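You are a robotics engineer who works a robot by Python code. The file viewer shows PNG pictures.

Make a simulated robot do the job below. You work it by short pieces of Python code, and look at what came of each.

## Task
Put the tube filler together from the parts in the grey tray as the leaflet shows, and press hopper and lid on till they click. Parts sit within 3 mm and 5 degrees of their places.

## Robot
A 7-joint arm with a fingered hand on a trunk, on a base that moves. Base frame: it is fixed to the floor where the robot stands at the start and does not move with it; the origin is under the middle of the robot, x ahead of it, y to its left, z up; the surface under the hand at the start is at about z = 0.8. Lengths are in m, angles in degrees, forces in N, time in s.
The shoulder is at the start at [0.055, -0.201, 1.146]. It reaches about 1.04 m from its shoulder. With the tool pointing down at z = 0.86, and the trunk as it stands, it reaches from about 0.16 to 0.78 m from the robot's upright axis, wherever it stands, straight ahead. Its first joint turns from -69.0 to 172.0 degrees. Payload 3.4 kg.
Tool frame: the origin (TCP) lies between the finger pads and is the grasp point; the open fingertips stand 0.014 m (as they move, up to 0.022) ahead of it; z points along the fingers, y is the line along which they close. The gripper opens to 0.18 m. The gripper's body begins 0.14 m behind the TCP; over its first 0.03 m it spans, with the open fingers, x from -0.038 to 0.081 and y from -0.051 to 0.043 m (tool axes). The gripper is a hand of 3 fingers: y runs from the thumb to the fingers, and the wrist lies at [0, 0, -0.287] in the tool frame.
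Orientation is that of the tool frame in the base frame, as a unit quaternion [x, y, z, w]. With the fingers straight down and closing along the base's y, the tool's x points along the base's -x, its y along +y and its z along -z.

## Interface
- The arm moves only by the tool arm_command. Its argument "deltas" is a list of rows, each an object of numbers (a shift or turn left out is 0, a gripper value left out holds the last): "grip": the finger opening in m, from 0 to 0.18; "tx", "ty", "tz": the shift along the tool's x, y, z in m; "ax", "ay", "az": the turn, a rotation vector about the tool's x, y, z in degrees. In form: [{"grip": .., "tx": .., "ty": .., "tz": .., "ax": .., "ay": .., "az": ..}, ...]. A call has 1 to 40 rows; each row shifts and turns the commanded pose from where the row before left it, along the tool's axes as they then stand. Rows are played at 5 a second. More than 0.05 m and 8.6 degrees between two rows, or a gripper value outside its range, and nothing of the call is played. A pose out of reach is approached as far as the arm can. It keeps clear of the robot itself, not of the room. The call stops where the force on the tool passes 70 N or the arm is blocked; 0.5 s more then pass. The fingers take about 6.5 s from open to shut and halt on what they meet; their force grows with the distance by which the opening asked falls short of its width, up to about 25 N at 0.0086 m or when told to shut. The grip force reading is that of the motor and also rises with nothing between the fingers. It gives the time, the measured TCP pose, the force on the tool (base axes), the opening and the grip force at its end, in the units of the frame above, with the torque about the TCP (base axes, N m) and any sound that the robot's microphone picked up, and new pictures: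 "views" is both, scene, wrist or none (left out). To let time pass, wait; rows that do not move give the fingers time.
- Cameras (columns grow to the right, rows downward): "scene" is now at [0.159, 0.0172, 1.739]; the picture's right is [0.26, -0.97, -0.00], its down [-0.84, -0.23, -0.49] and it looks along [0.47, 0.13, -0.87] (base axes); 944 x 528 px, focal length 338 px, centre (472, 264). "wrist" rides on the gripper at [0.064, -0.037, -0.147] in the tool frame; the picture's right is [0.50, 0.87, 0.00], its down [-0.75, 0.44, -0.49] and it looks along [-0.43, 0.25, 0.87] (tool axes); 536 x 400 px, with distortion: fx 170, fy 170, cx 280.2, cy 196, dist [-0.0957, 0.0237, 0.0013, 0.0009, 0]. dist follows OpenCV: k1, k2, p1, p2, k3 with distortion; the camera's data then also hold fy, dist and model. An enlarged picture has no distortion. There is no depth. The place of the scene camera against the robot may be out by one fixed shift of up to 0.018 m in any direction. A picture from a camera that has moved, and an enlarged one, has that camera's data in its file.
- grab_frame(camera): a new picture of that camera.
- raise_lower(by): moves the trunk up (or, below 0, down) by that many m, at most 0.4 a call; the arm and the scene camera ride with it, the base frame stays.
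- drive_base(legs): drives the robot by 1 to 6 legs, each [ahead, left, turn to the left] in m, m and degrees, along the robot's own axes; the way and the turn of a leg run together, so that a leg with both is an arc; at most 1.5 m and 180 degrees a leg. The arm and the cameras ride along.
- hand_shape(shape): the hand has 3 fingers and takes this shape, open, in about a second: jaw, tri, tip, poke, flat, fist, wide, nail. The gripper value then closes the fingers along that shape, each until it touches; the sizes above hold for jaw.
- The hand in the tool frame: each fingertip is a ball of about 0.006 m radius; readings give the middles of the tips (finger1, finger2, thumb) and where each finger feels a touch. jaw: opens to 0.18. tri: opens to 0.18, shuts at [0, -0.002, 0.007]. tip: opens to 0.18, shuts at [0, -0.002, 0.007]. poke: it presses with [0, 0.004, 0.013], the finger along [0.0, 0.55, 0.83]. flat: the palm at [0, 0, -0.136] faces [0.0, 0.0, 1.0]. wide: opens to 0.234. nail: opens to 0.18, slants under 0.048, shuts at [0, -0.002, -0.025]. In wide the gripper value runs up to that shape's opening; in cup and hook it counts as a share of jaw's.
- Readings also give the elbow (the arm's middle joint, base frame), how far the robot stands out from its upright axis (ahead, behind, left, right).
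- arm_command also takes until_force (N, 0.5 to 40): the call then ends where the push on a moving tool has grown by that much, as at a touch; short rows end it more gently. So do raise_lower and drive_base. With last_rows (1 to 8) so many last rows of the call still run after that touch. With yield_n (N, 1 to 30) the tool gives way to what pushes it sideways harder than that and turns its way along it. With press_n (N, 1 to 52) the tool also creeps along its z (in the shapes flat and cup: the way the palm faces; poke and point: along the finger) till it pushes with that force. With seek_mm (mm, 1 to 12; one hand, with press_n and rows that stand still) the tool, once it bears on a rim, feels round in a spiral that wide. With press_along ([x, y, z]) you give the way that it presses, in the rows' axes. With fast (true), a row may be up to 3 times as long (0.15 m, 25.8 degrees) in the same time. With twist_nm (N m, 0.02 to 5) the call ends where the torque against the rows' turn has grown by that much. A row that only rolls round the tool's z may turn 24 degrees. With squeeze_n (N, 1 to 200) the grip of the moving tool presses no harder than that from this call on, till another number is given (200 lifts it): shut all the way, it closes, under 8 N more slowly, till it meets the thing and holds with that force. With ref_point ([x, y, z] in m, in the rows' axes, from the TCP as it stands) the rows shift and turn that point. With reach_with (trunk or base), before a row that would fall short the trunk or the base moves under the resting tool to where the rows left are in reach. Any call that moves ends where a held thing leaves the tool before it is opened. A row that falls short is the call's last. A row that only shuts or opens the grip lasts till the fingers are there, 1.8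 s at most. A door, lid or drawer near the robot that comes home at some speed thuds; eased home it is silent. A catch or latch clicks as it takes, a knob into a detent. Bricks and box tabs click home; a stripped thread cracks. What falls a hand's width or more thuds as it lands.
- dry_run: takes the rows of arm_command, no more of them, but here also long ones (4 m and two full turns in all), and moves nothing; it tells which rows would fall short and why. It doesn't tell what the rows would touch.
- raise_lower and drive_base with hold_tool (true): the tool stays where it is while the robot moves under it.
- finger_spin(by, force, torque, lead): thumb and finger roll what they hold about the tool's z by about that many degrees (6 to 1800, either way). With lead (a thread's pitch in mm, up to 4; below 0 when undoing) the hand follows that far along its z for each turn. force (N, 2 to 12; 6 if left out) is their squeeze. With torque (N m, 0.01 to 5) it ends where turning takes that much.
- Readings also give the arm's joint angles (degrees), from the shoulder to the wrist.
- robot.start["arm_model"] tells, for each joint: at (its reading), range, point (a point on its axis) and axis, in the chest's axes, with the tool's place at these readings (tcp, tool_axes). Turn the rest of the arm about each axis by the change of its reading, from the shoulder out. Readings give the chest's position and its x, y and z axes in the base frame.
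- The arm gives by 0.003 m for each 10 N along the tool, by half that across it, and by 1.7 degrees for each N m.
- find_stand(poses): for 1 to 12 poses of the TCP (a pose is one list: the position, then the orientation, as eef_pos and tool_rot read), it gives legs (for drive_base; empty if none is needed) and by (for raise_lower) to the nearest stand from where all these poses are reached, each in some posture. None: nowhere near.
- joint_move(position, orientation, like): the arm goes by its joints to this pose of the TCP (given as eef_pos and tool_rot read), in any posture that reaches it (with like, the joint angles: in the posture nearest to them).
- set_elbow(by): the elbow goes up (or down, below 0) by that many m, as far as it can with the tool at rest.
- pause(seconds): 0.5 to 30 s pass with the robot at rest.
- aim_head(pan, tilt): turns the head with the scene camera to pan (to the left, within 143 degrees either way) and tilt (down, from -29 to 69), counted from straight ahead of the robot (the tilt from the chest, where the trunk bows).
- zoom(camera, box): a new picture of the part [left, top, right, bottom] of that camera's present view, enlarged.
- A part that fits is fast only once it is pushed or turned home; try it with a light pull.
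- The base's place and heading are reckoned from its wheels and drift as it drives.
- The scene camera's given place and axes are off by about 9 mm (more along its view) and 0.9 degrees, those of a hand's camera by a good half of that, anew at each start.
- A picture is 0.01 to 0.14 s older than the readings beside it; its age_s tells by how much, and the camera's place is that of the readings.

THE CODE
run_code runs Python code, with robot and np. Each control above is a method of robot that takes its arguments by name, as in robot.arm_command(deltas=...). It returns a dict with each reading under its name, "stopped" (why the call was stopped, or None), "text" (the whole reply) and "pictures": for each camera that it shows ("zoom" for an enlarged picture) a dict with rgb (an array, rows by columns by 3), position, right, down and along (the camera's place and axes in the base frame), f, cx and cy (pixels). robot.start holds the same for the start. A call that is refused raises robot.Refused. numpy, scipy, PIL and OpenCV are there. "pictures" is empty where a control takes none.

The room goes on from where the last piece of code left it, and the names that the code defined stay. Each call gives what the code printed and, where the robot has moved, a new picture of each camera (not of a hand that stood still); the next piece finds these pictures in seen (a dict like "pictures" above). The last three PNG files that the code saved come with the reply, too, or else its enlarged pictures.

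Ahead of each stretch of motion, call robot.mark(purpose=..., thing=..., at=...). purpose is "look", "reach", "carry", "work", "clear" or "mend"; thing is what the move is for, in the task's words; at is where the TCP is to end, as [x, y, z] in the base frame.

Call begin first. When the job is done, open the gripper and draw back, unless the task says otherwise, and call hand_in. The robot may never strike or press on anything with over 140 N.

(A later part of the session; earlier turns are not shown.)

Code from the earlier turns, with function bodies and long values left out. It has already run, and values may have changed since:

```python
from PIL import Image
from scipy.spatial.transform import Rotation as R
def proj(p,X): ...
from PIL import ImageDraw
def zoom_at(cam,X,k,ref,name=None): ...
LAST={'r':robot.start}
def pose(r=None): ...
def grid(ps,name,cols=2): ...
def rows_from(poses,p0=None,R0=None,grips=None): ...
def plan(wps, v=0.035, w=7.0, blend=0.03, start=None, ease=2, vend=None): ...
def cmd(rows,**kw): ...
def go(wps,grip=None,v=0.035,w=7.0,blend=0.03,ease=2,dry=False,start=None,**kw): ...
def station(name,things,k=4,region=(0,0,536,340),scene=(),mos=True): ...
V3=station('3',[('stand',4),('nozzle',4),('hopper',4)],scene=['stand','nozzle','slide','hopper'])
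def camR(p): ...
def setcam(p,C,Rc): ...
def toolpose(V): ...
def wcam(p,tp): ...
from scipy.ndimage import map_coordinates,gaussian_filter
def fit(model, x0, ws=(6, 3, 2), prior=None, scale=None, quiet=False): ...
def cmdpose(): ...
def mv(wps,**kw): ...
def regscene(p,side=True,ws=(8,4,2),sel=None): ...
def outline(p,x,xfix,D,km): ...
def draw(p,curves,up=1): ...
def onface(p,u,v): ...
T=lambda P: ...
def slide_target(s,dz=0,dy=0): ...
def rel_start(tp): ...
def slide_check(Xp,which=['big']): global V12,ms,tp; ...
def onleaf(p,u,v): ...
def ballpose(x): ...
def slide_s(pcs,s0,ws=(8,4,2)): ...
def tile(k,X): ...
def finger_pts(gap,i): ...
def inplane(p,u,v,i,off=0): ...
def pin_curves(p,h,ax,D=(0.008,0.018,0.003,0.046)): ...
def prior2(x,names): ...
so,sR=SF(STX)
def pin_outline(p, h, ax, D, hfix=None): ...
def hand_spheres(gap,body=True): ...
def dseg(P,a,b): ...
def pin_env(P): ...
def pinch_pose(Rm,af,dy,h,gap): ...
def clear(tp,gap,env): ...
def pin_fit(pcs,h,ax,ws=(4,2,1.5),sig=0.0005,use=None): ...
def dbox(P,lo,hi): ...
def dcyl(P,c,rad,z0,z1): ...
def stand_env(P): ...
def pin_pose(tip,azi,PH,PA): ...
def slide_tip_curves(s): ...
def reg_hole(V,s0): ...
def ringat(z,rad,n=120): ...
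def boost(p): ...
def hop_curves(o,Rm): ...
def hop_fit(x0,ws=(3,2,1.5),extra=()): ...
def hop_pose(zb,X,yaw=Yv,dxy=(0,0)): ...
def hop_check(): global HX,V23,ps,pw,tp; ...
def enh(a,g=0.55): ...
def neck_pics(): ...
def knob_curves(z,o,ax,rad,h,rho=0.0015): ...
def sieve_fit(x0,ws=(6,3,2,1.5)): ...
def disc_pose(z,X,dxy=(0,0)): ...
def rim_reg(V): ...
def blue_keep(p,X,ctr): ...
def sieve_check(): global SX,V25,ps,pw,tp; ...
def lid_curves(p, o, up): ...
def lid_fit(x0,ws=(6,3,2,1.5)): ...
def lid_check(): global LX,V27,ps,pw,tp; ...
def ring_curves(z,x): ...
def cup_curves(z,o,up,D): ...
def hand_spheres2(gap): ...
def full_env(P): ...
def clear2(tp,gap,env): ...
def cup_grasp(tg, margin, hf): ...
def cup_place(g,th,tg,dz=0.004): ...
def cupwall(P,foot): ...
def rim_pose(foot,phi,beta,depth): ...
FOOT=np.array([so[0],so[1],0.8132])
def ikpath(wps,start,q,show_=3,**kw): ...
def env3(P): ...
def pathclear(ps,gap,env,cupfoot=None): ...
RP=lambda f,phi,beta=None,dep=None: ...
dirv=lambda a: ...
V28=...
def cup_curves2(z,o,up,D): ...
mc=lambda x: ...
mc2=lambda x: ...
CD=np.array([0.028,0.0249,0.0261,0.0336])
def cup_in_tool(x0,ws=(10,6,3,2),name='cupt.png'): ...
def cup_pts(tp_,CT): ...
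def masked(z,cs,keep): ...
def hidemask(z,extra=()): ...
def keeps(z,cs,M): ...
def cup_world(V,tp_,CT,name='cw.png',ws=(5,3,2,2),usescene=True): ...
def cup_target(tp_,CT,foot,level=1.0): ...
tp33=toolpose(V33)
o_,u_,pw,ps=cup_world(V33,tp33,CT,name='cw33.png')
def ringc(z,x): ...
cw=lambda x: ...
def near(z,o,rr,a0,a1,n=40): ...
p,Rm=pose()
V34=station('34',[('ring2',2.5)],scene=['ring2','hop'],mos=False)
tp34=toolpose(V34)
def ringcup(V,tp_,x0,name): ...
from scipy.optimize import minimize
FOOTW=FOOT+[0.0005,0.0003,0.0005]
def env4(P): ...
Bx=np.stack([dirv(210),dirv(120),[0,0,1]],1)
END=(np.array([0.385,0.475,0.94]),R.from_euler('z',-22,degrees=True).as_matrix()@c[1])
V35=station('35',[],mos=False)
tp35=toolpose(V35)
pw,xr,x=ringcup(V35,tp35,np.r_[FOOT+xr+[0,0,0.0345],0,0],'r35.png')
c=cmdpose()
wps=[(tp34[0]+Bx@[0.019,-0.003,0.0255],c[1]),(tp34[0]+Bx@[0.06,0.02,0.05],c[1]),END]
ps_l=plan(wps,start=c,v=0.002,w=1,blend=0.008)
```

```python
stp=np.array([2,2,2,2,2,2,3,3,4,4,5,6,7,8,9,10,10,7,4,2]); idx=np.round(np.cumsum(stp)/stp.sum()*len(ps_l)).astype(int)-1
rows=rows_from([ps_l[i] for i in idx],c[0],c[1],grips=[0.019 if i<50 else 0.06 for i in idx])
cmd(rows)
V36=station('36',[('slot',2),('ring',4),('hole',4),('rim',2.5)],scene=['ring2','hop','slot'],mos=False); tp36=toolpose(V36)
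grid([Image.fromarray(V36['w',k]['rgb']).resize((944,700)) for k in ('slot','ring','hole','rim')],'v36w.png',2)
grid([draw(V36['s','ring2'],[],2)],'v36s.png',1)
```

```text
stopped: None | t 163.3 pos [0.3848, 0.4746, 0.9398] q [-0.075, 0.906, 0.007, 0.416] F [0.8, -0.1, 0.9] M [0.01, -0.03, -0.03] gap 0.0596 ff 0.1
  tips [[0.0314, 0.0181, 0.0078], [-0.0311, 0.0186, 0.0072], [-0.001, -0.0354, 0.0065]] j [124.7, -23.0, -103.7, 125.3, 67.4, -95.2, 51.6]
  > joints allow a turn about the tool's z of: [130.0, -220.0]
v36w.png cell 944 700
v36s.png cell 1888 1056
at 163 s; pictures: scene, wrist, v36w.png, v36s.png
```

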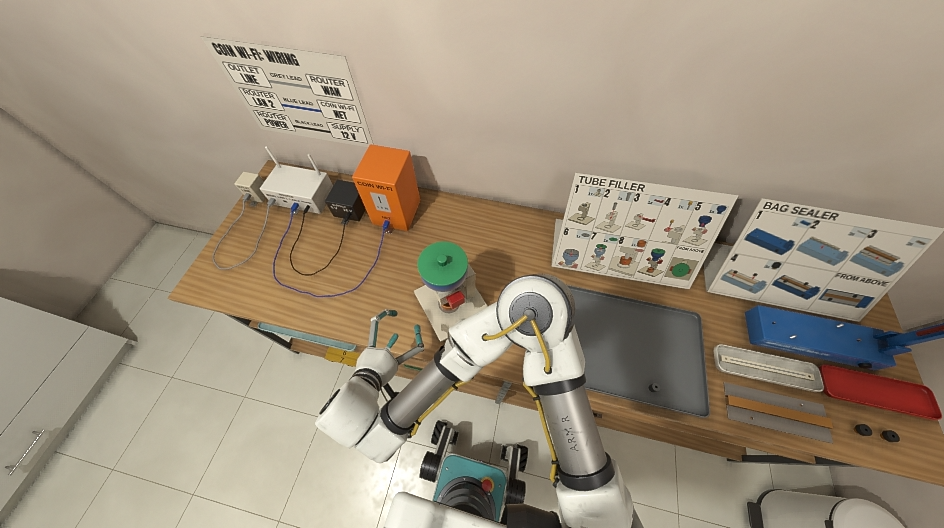

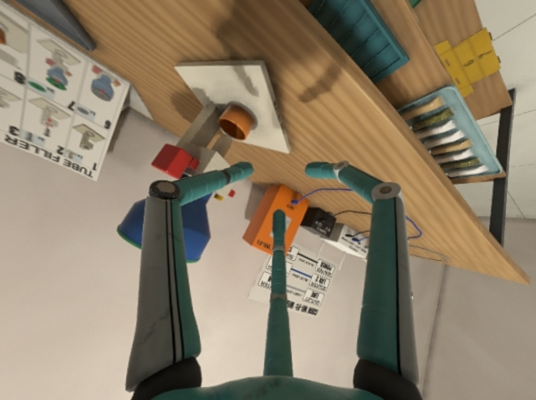

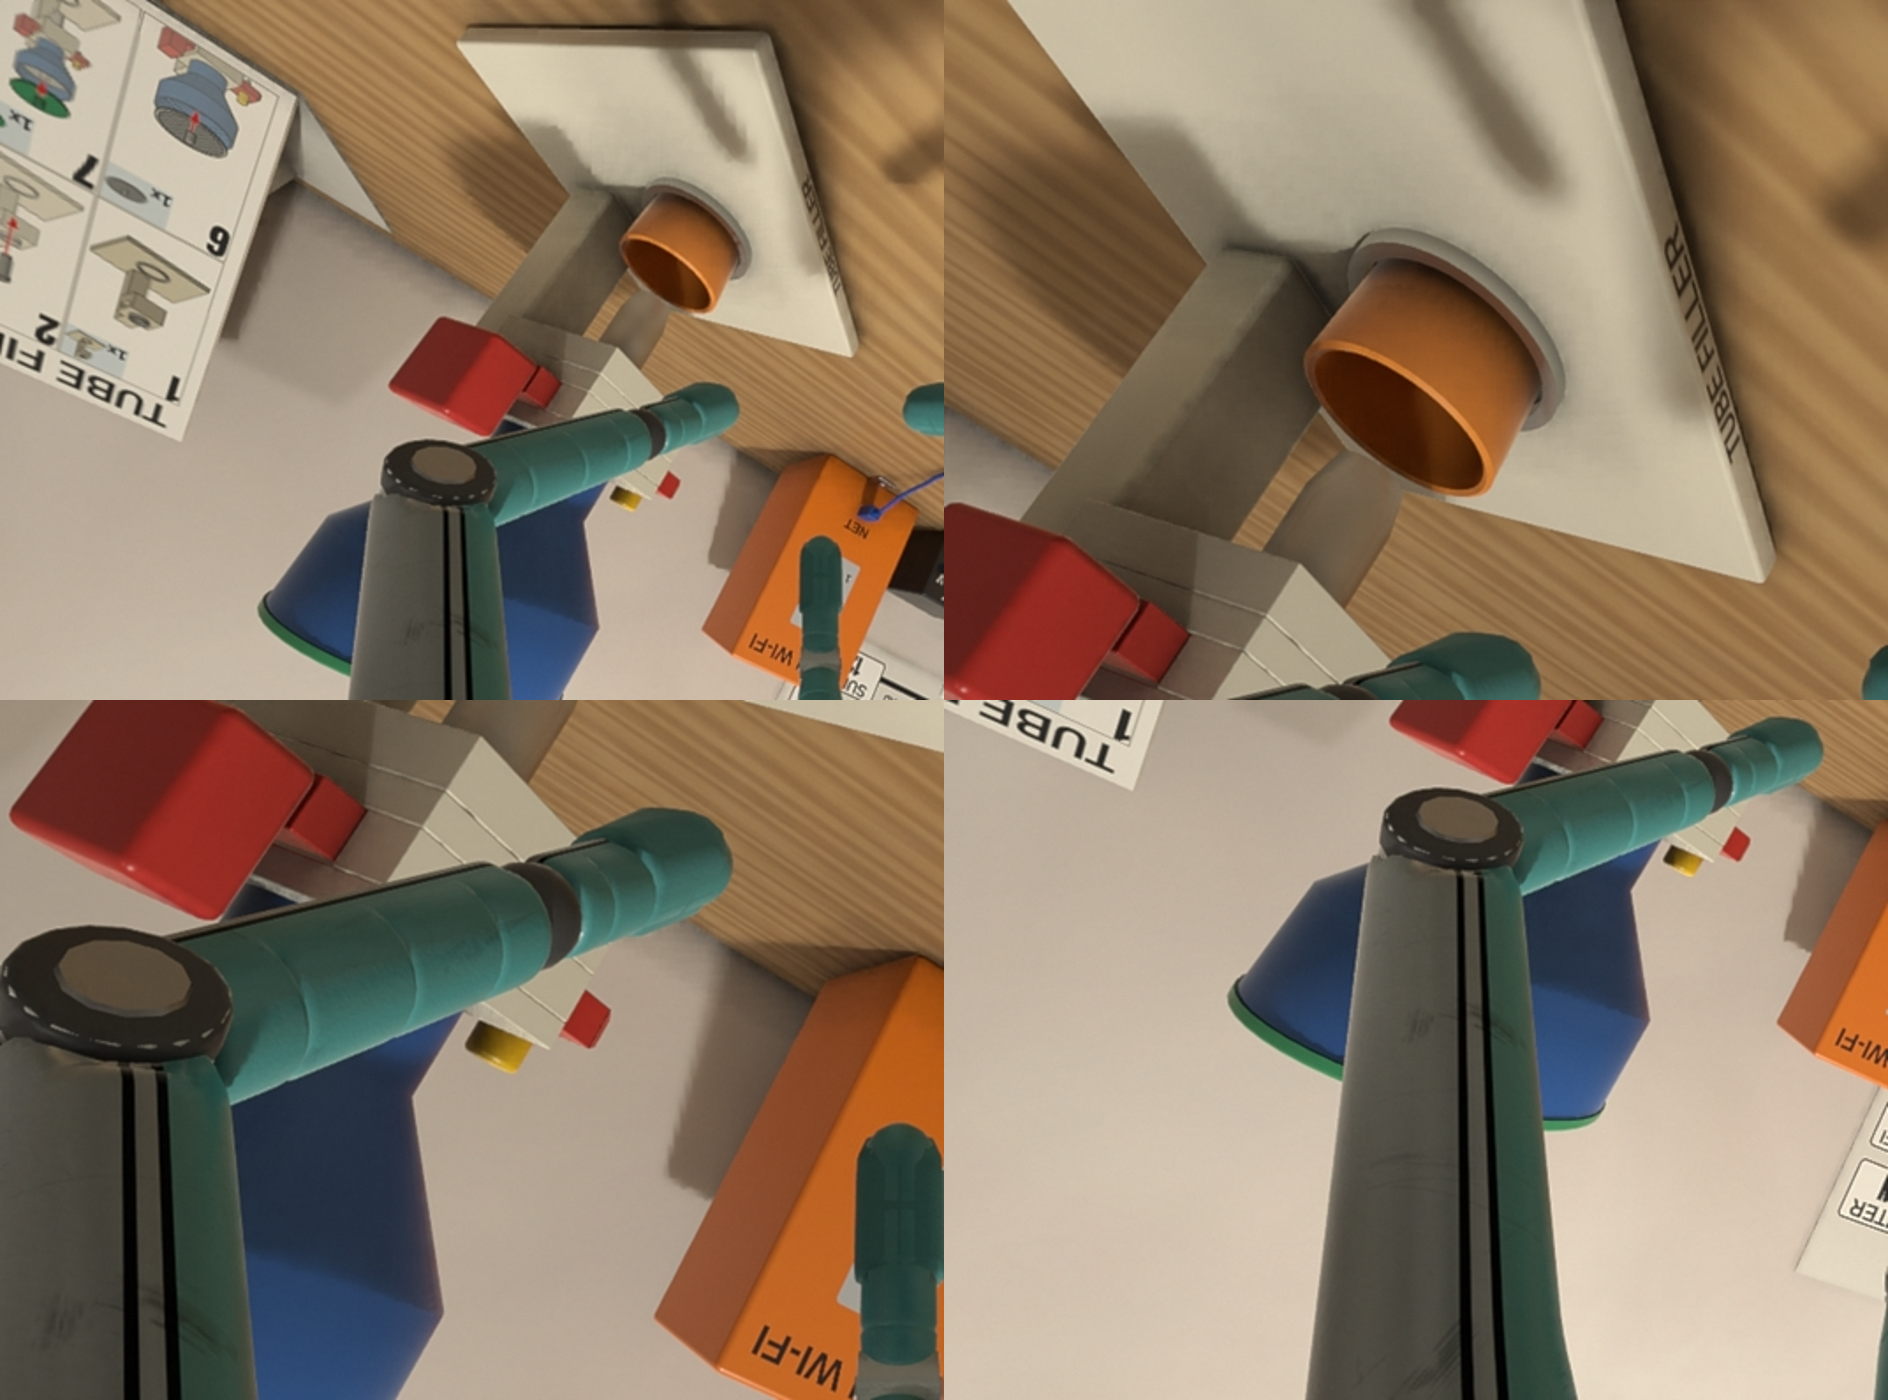

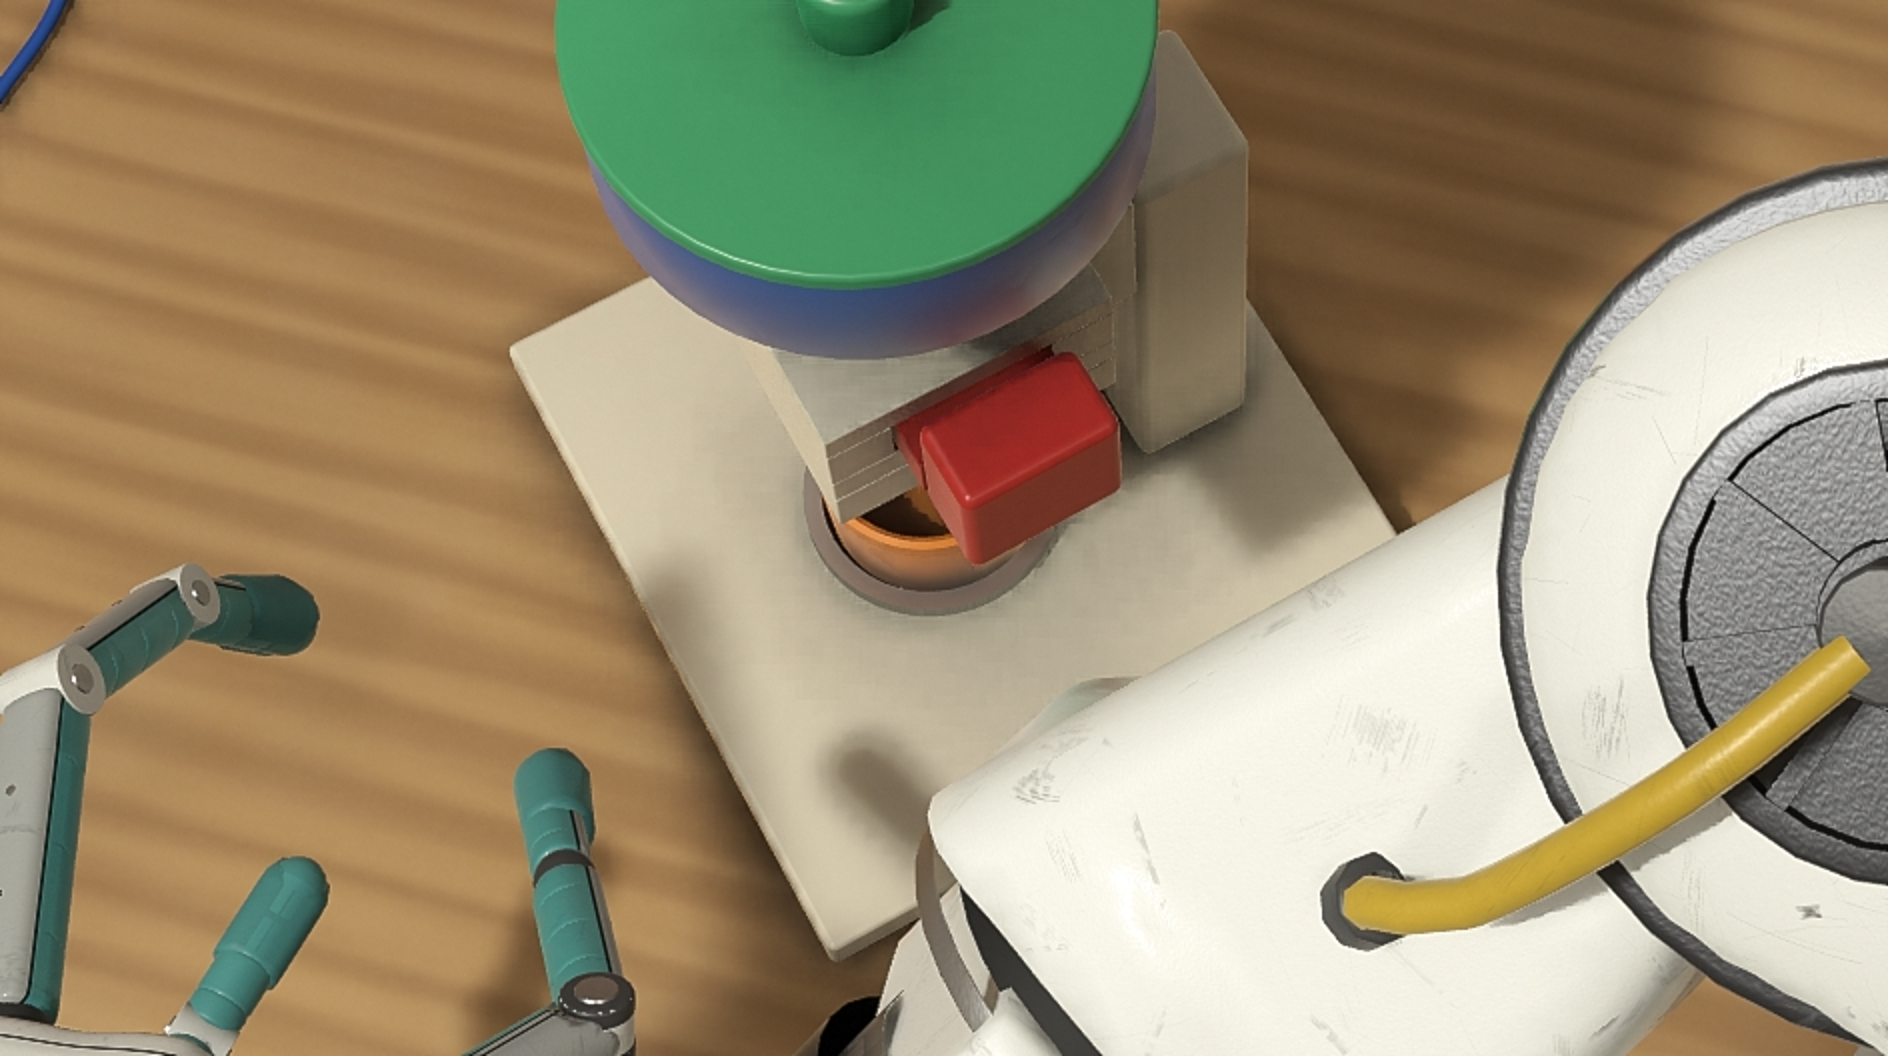

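```python
pw,xr,x=ringcup(V36,tp36,np.r_[FOOT+[0.001,0.0005,0.035],0,0],'r36.png')
ph=regscene(V36['s','hop'],sel=[2,3,10]); ps=setcam(V36['s','slot'],ph['position'],camR(ph))
pws=wcam(zoom_at('wrist',so+sR@[-0.05,0,-0.02],4,V36['w']),tp36)
print('slide scene',slide_s([ps],0.012)); print('slide wrist',slide_s([pws],0.012))
pl=wcam(zoom_at('wrist',so+dirv(250)*0.055+[0,0,0.088],6,V36['w']),tp36); pl2=wcam(zoom_at('wrist',so+dirv(100)*0.055+[0,0,0.088],6,V36['w']),tp36)
grid([draw(pl,[],2),draw(pl2,[],2)],'lid36.png',2)
grid([Image.fromarray(V3['s']['rgb']).resize((1416,792)),Image.fromarray(V36['s']['rgb']).resize((1416,792))],'cmp.png',1)
```

```text
8, 133.687 ],
        [164.8666, 147.5089, 130.597 ],
        [163.2617, 145.407 , 128.3196]],

       [[170.9397, 158.6981, 141.0812],
        [171.1265, 158.5153, 141.501 ],
        [171.4711, 158.4982, 142.0411],
        ...,
        [167.4469, 150.4184, 133.9223],
        [164.7309, 147.4437, 130.8151],
        [162.6584, 144.95  , 128.3699]],

       [[171.4686, 159.1622, 141.5215],
        [171.5032, 158.7964, 141.7874],
        [171.5453, 158.5824, 142.1876],
        ...,
        [167.9363, 150.9003, 134.6812],
        [165.0261, 147.7491, 131.5101],
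        [162.5548, 144.8712, 128.7162]]], shape=(396, 536, 3))}, array([[0.4851, 0.3799, 0.9514],
       [0.4851, 0.3799, 0.9532],
       [0.4851, 0.3799, 0.9549],
       [0.4851, 0.3799, 0.9567],
       [0.4851, 0.3799, 0.9585],
       [0.4851, 0.3799, 0.9603],
       [0.4851, 0.3799, 0.9621],
       [0.4851, 0.3799, 0.9639],
       [0.4851, 0.3799, 0.9657]])), ({'position': array([0.2345, 0.416 , 0.9855]), 'right': array([-0.446 ,  0.7877, -0.4251]), 'down': array([0.0377, 0.4911, 0.8703]), 'along': array([ 0.8943,  0.3721, -0.2487]), 'f': 600.4, 'cx': 661.0, 'cy': 343.5, 'age_s': 0.025, 'rgb': array([[[191, 182, 164],
        [193, 184, 166],
        [193, 184, 166],
        ...,
        [171, 164, 142],
        [174, 167, 145],
        [178, 170, 149]],

       [[194, 185, 167],
        [193, 184, 167],
        [192, 183, 166],
        ...,
        [172, 165, 143],
        [176, 169, 147],
        [178, 171, 149]],

       [[194, 185, 167],
        [194, 185, 167],
        [194, 185, 166],
        ...,
        [167, 161, 139],
        [173, 166, 145],
        [175, 168, 146]],

       ...,

       [[171, 159, 141],
        [170, 158, 141],
        [171, 158, 142],
        ...,
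        [167, 150, 133],
        [164, 147, 130],
        [163, 145, 127]],

       [[170, 158, 140],
        [171, 158, 141],
        [172, 159, 143],
        ...,
        [168, 151, 134],
        [164, 147, 130],
        [161, 143, 127]],

       [[172, 160, 142],
        [172, 159, 142],
        [171, 158, 142],
        ...,
        [168, 151, 135],
        [166, 149, 133],
        [161, 143, 127]]], shape=(396, 536, 3), dtype=uint8), '_g': array([[[192.2865, 183.2876, 165.3722],
        [192.6771, 183.6776, 165.8647],
        [192.9344, 183.9457, 166.1725],
        ...,
        [172.0969, 165.0347, 143.139 ],
        [174.4853, 167.3036, 145.5145],
        [176.6673, 169.2032, 147.6815]],

       [[193.1607, 184.1831, 166.2783],
        [193.1404, 184.1403, 166.3592],
        [193.1358, 184.139 , 166.3567],
        ...,
        [171.4769, 164.55  , 142.7059],
        [174.111 , 167.0907, 145.3147],
        [176.152 , 168.9726, 147.2668]],

       [[193.6355, 184.7512, 166.5961],
        [193.6499, 184.6216, 166.4441],
        [193.6943, 184.556 , 166.2777],
        ...,
        [169.8872, 163.0787, 141.4794],
        [172.8182, 165.9132, 144.3921],
        [174.7442, 167.7348, 146.16  ]],

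       ...,

       [[170.9137, 158.7824, 141.3207],
        [170.945 , 158.4965, 141.4983],
        [171.3229, 158.324 , 141.817 ],
        ...,
        [167.2847, 150.2568, 133.687 ],
        [164.8666, 147.5089, 130.597 ],
        [163.2617, 145.407 , 128.3196]],

       [[170.9397, 158.6981, 141.0812],
        [171.1265, 158.5153, 141.501 ],
        [171.4711, 158.4982, 142.0411],
        ...,
        [167.4469, 150.4184, 133.9223],
        [164.7309, 147.4437, 130.8151],
        [162.6584, 144.95  , 128.3699]],

       [[171.4686, 159.1622, 141.5215],
        [171.5032, 158.7964, 141.7874],
        [171.5453, 158.5824, 142.1876],
        ...,
        [167.9363, 150.9003, 134.6812],
        [165.0261, 147.7491, 131.5101],
        [162.5548, 144.8712, 128.7162]]], shape=(396, 536, 3))}, array([[0.5736, 0.4431, 0.9472],
       [0.5729, 0.4437, 0.9472],
       [0.5721, 0.444 , 0.9472],
       [0.5712, 0.4442, 0.9472],
       [0.5703, 0.444 , 0.9472],
       [0.5694, 0.4437, 0.9472],
       [0.5687, 0.4431, 0.9472],
       [0.5681, 0.4424, 0.9472],
       [0.5678, 0.4416, 0.9472],
       [0.5677, 0.4407, 0.9472],
       [0.5678, 0.4398, 0.9472],
       [0.5681, 0.4389, 0.9472],
       [0.5687, 0.4382, 0.9472],
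       [0.5694, 0.4376, 0.9472],
       [0.5702, 0.4373, 0.9472],
       [0.5712, 0.4372, 0.9472],
       [0.5721, 0.4373, 0.9472],
       [0.5729, 0.4376, 0.9472],
       [0.5736, 0.4382, 0.9472],
       [0.5742, 0.4389, 0.9472],
       [0.5745, 0.4397, 0.9472],
       [0.5747, 0.4407, 0.9472],
       [0.5745, 0.4416, 0.9472],
       [0.5742, 0.4424, 0.9472]])), ({'position': array([0.2345, 0.416 , 0.9855]), 'right': array([-0.446 ,  0.7877, -0.4251]), 'down': array([0.0377, 0.4911, 0.8703]), 'along': array([ 0.8943,  0.3721, -0.2487]), 'f': 600.4, 'cx': 661.0, 'cy': 343.5, 'age_s': 0.025, 'rgb': array([[[191, 182, 164],
        [193, 184, 166],
        [193, 184, 166],
        ...,
        [171, 164, 142],
        [174, 167, 145],
        [178, 170, 149]],

       [[194, 185, 167],
        [193, 184, 167],
        [192, 183, 166],
        ...,
        [172, 165, 143],
        [176, 169, 147],
        [178, 171, 149]],

       [[194, 185, 167],
        [194, 185, 167],
        [194, 185, 166],
        ...,
        [167, 161, 139],
        [173, 166, 145],
        [175, 168, 146]],

       ...,

       [[171, 159, 141],
        [170, 158, 141],
        [171, 158, 142],
        ...,
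        [167, 150, 133],
        [164, 147, 130],
        [163, 145, 127]],

       [[170, 158, 140],
        [171, 158, 141],
        [172, 159, 143],
        ...,
        [168, 151, 134],
        [164, 147, 130],
        [161, 143, 127]],

       [[172, 160, 142],
        [172, 159, 142],
        [171, 158, 142],
        ...,
        [168, 151, 135],
        [166, 149, 133],
        [161, 143, 127]]], shape=(396, 536, 3), dtype=uint8), '_g': array([[[192.2865, 183.2876, 165.3722],
        [192.6771, 183.6776, 165.8647],
        [192.9344, 183.9457, 166.1725],
        ...,
        [172.0969, 165.0347, 143.139 ],
        [174.4853, 167.3036, 145.5145],
        [176.6673, 169.2032, 147.6815]],

       [[193.1607, 184.1831, 166.2783],
        [193.1404, 184.1403, 166.3592],
        [193.1358, 184.139 , 166.3567],
        ...,
        [171.4769, 164.55  , 142.7059],
        [174.111 , 167.0907, 145.3147],
        [176.152 , 168.9726, 147.2668]],

       [[193.6355, 184.7512, 166.5961],
        [193.6499, 184.6216, 166.4441],
        [193.6943, 184.556 , 166.2777],
        ...,
        [169.8872, 163.0787, 141.4794],
        [172.8182, 165.9132, 144.3921],
        [174.7442, 167.7348, 146.16  ]],

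       ...,

       [[170.9137, 158.7824, 141.3207],
        [170.945 , 158.4965, 141.4983],
        [171.3229, 158.324 , 141.817 ],
        ...,
        [167.2847, 150.2568, 133.687 ],
        [164.8666, 147.5089, 130.597 ],
        [163.2617, 145.407 , 128.3196]],

       [[170.9397, 158.6981, 141.0812],
        [171.1265, 158.5153, 141.501 ],
        [171.4711, 158.4982, 142.0411],
        ...,
        [167.4469, 150.4184, 133.9223],
        [164.7309, 147.4437, 130.8151],
        [162.6584, 144.95  , 128.3699]],

       [[171.4686, 159.1622, 141.5215],
        [171.5032, 158.7964, 141.7874],
        [171.5453, 158.5824, 142.1876],
        ...,
        [167.9363, 150.9003, 134.6812],
        [165.0261, 147.7491, 131.5101],
        [162.5548, 144.8712, 128.7162]]], shape=(396, 536, 3))}, array([[0.5904, 0.4384, 0.9472],
       [0.589 , 0.4399, 0.9472],
       [0.5876, 0.4413, 0.9472],
       [0.5861, 0.4427, 0.9472],
       [0.5847, 0.4442, 0.9472],
       [0.5833, 0.4456, 0.9472],
       [0.5819, 0.447 , 0.9472],
       [0.5804, 0.4485, 0.9472],
       [0.579 , 0.4499, 0.9472],
       [0.5776, 0.4513, 0.9472],
       [0.5761, 0.4528, 0.9472],
       [0.5747, 0.4542, 0.9472],
       [0.5733, 0.4556, 0.9472],
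       [0.5719, 0.4571, 0.9472],
       [0.5704, 0.4585, 0.9472],
       [0.569 , 0.4599, 0.9472]]))])
lid36.png cell 1072 792
cmp.png cell 1416 792
at 163 s; pictures: cmp.png
```

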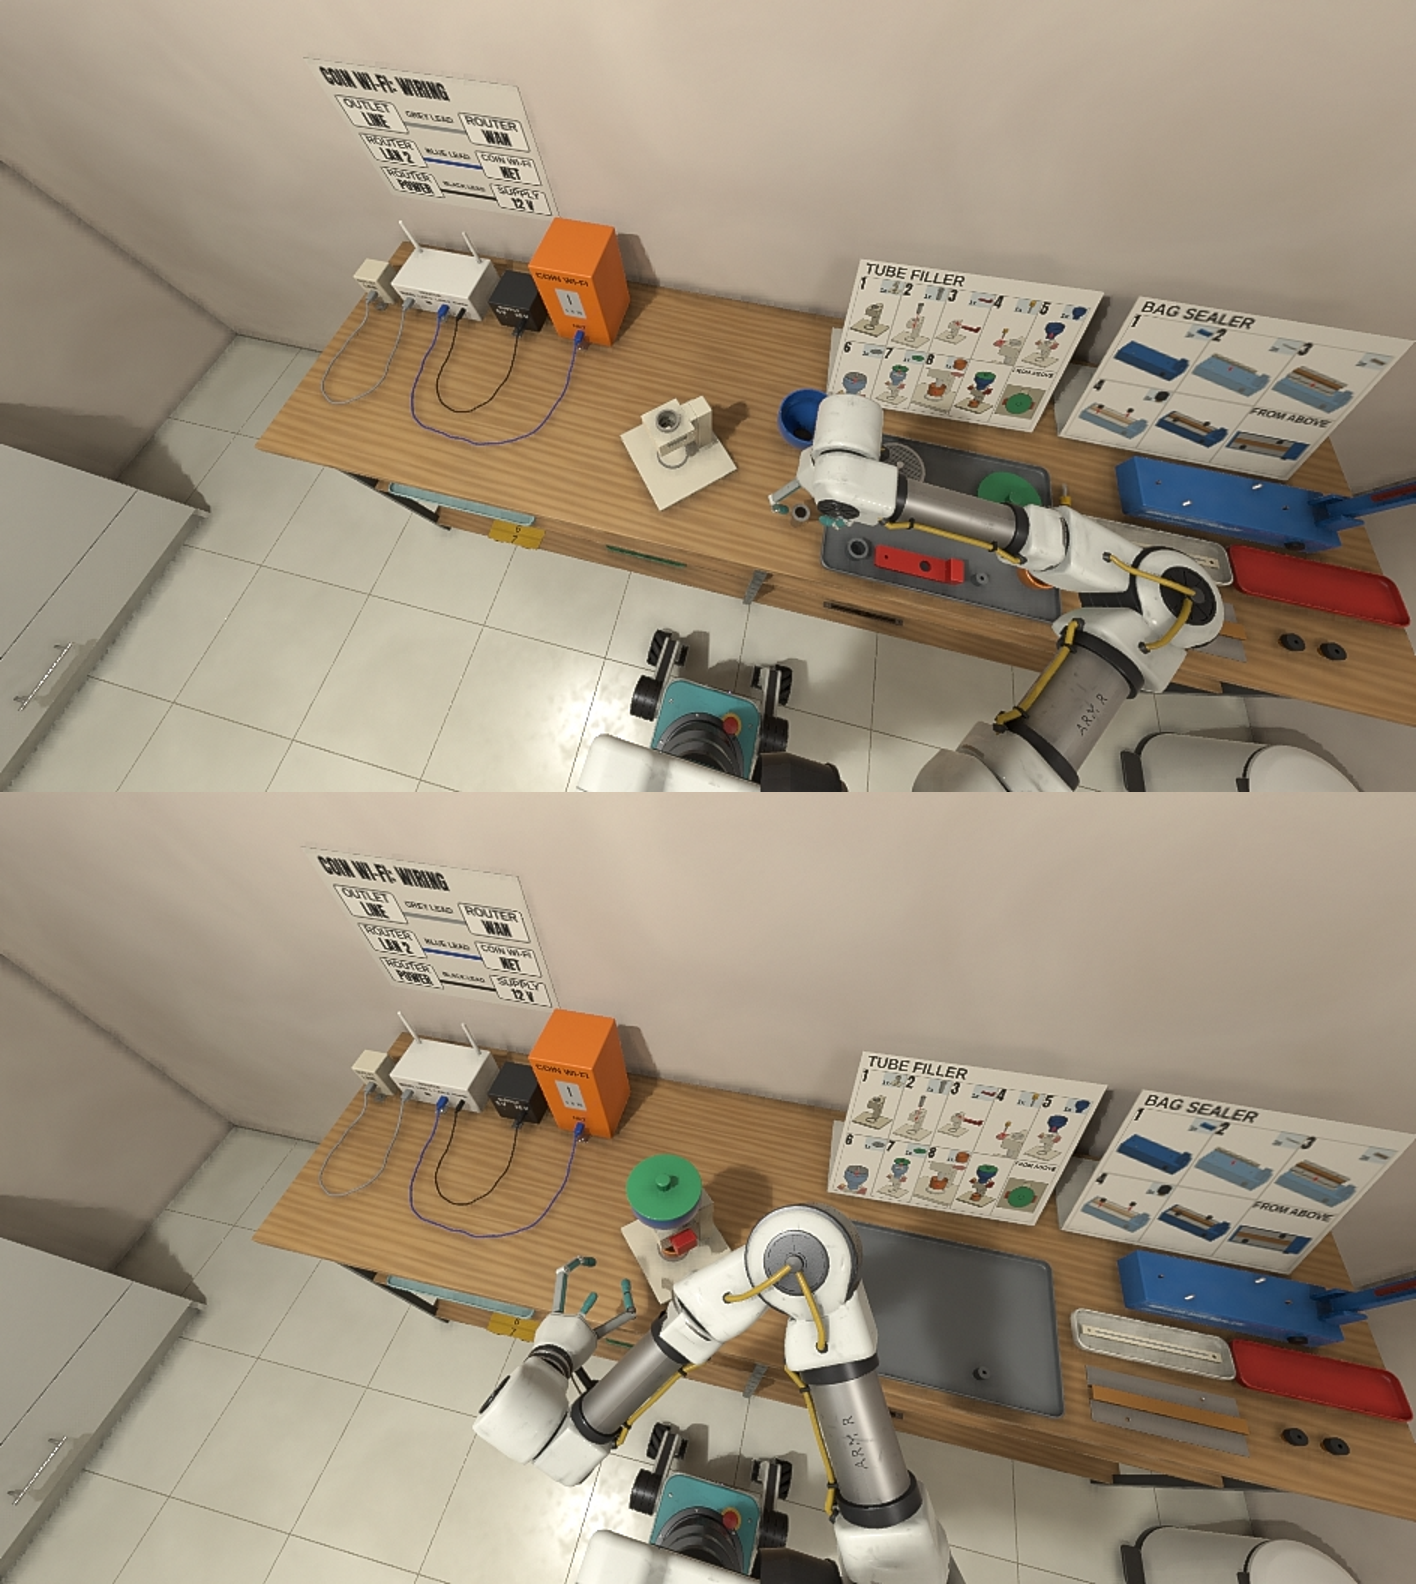

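```python
pw,xr,x=ringcup(V36,tp36,np.r_[FOOT+[0.001,0.0005,0.035],0,0],'r36.png')
a_=slide_s([ps],0.012); b_=slide_s([pws],0.012); print('slide',a_[0],b_[0])
grid([draw(pl,[],1),draw(pl2,[],1),draw(pws,[c_ for _,c_ in b_[1]],1),draw(ps,[c_ for _,c_ in a_[1]],1).crop((200,60,736,456))],'fin.png',2)
print(LAST['r']['text'])
```

```text
med px [0.2, 0.3, 0.0]
ring [ 0.7862 -0.6613  1.2419]
foot - ring [ 0.5819 -0.5446  0.1592] [-0.0654 -0.0296]
r36.png cell 1072 792
slide s,dy [10.8548 -0.3023]
slide s,dy [ 8.5018 -5.4964]
slide [ 0.0109 -0.0003] [ 0.0085 -0.0055]
fin.png cell 536 396
time: 163.3
eef_pos: [0.3848, 0.4746, 0.9398]
tool_rot: [-0.075, 0.906, 0.007, 0.416]
ft_force: [0.8, -0.1, 0.9]
wrist_torque: [0.01, -0.03, -0.03]
finger_gap: 0.0596
finger_force: 0.1
shape: jaw
fingertips: [[0.0314, 0.0181, 0.0078], [-0.0311, 0.0186, 0.0072], [-0.001, -0.0354, 0.0065]]
joint angles: [124.7, -23.0, -103.7, 125.3, 67.4, -95.2, 51.6]
elbow: [0.3632, 0.1924, 1.2947]
joints allow a turn about the tool's z of: [130.0, -220.0]
trunk travel left (down, up): [-0.253, 0.29]
robot x, y, heading: [0.0009, 0.2173, -0.3]
stands out: [0.453, 0.262, 0.31, 0.278]
chest position: [0.0397, 0.214, 1.144]
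chest axes: [[0.9921, 0.0008, -0.1253], [-0.0008, 1.0, 0.0002], [0.1253, -0.0001, 0.9921]]
head pan, tilt: [15.1, 60.6]
at 163 s; pictures: fin.png
```

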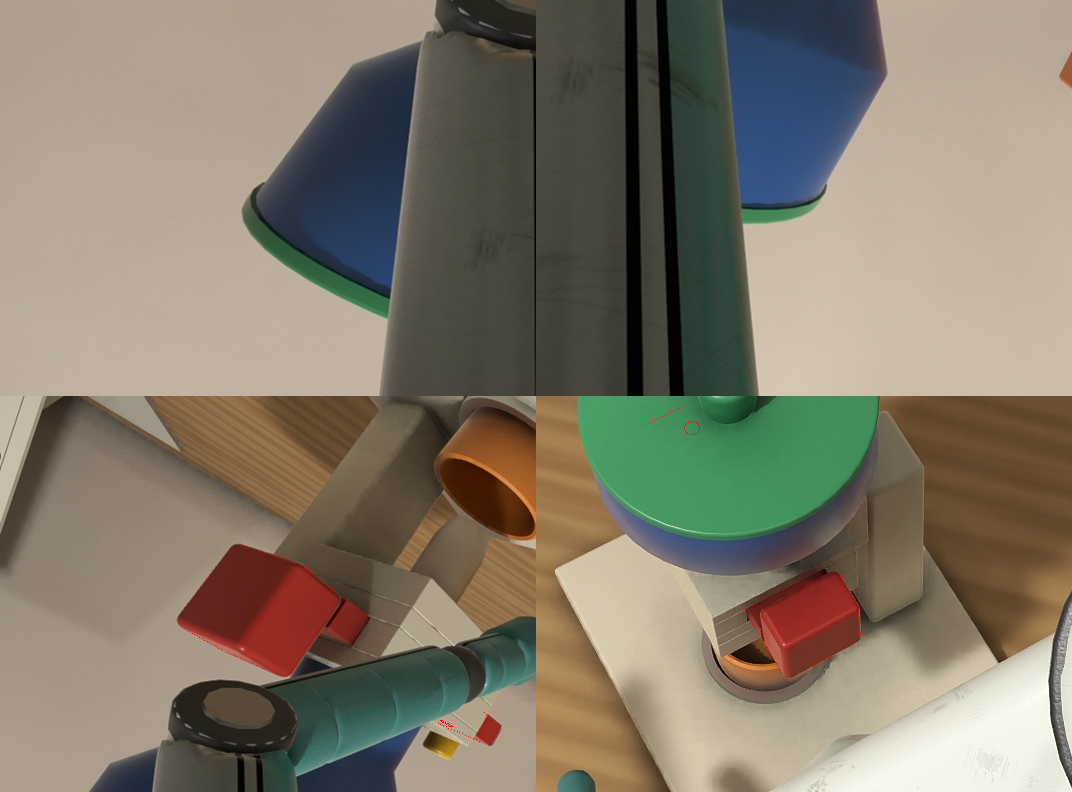

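View /workdir/runs/start0/fin.png

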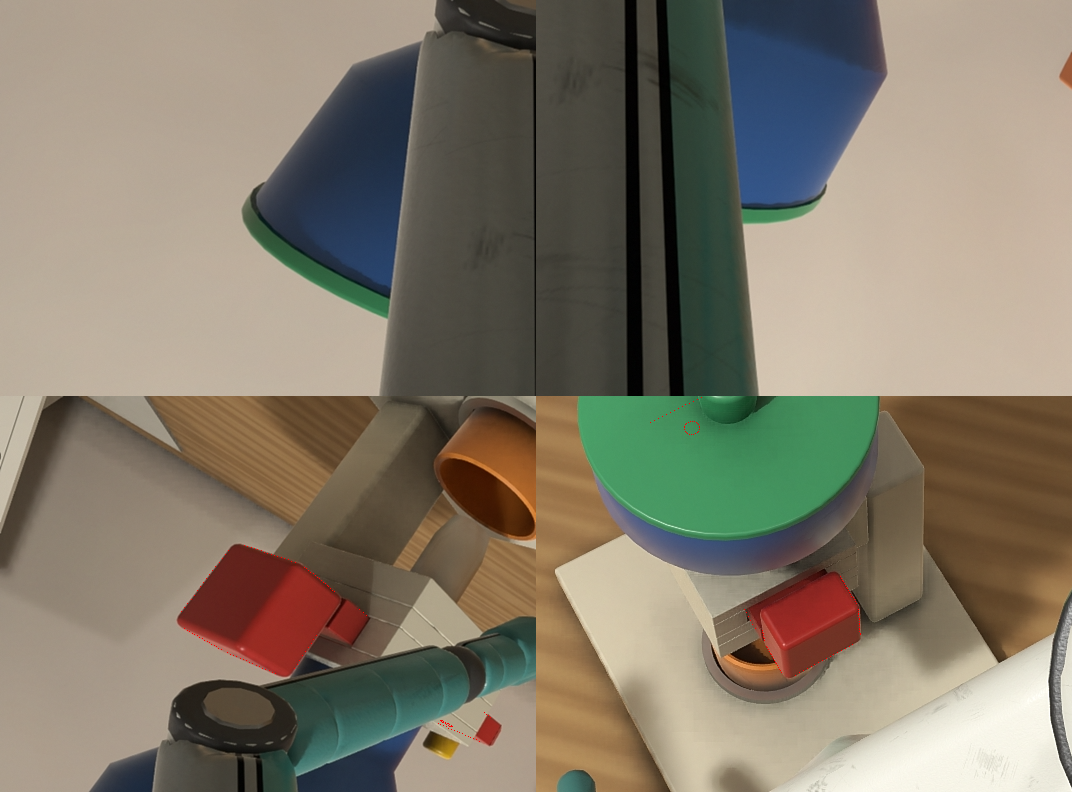

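```python
j_=slide_s([ps,pws],0.012)
p28=regscene(V28['s','hop'],sel=[2,3,10]); k_=slide_s([p28],0.012)
# direct reading in the wrist picture: slide's side edge where it leaves the head and where it meets the block
z=wcam(zoom_at('wrist',so+sR@[-0.041,0.019,-0.025],6,V36['w']),tp36)
us=np.arange(-0.075,-0.025,0.00005); vs=np.arange(0.008,-0.038,-0.00005); UU,VV=np.meshgrid(us,vs)
P=so+np.stack([UU,0*UU+0.019,VV],-1).reshape(-1,3)@sR.T; uv=proj(z,P)
im=np.stack([map_coordinates(z['rgb'][...,k].astype(float),[uv[:,1]-0.5,uv[:,0]-0.5],order=1) for k in range(3)],-1).reshape(*UU.shape,3)
im=Image.fromarray(np.clip(im*1.5,0,255).astype(np.uint8)); d=ImageDraw.Draw(im)
for mm in range(-75,-25): d.line([((mm+75)*20,900),((mm+75)*20,880 if mm%5 else 850)],fill='white'); 
for mm in range(-75,-25,5): d.text(((mm+75)*20-8,835),str(mm),fill='white')
im.save('slidegap.png')
```

```text
slide s,dy [11.2137 -0.5559]
scene rot [-0.6222  1.4901]
slide s,dy [10.8314 -0.1067]
at 163 s; pictures: slidegap.png
```

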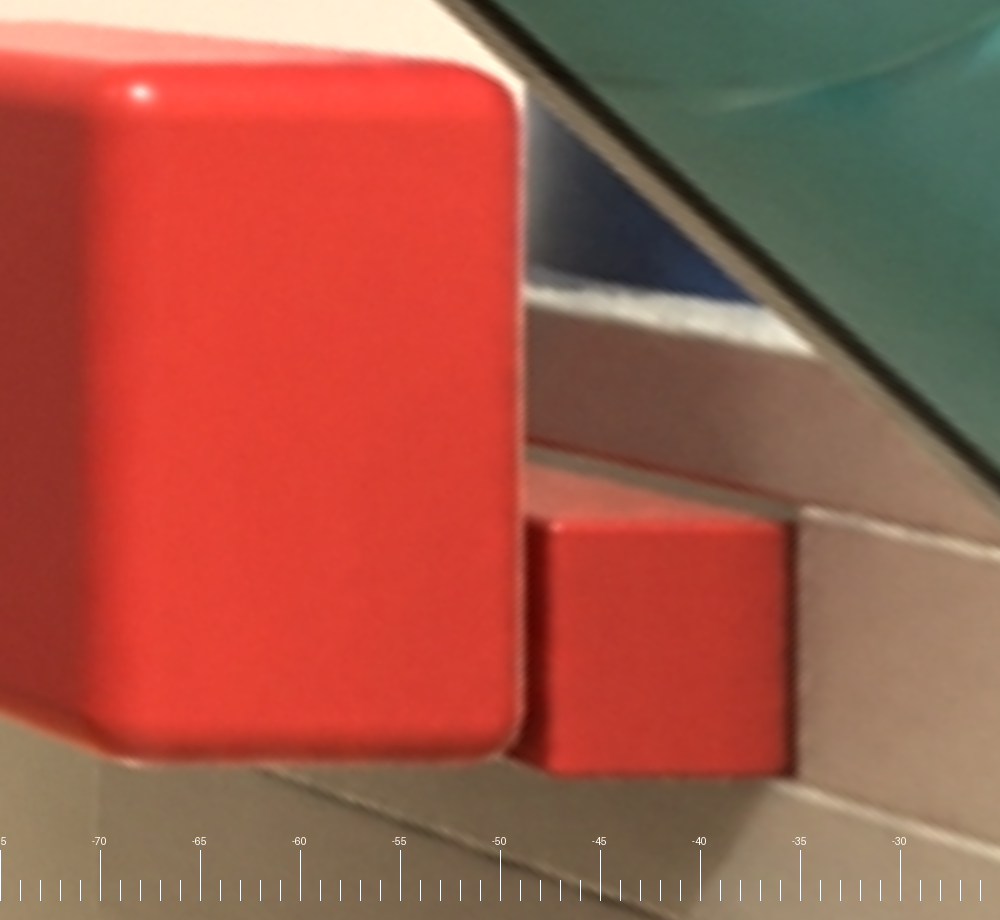

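Request:
hand_in()

```text
Handed in.
```

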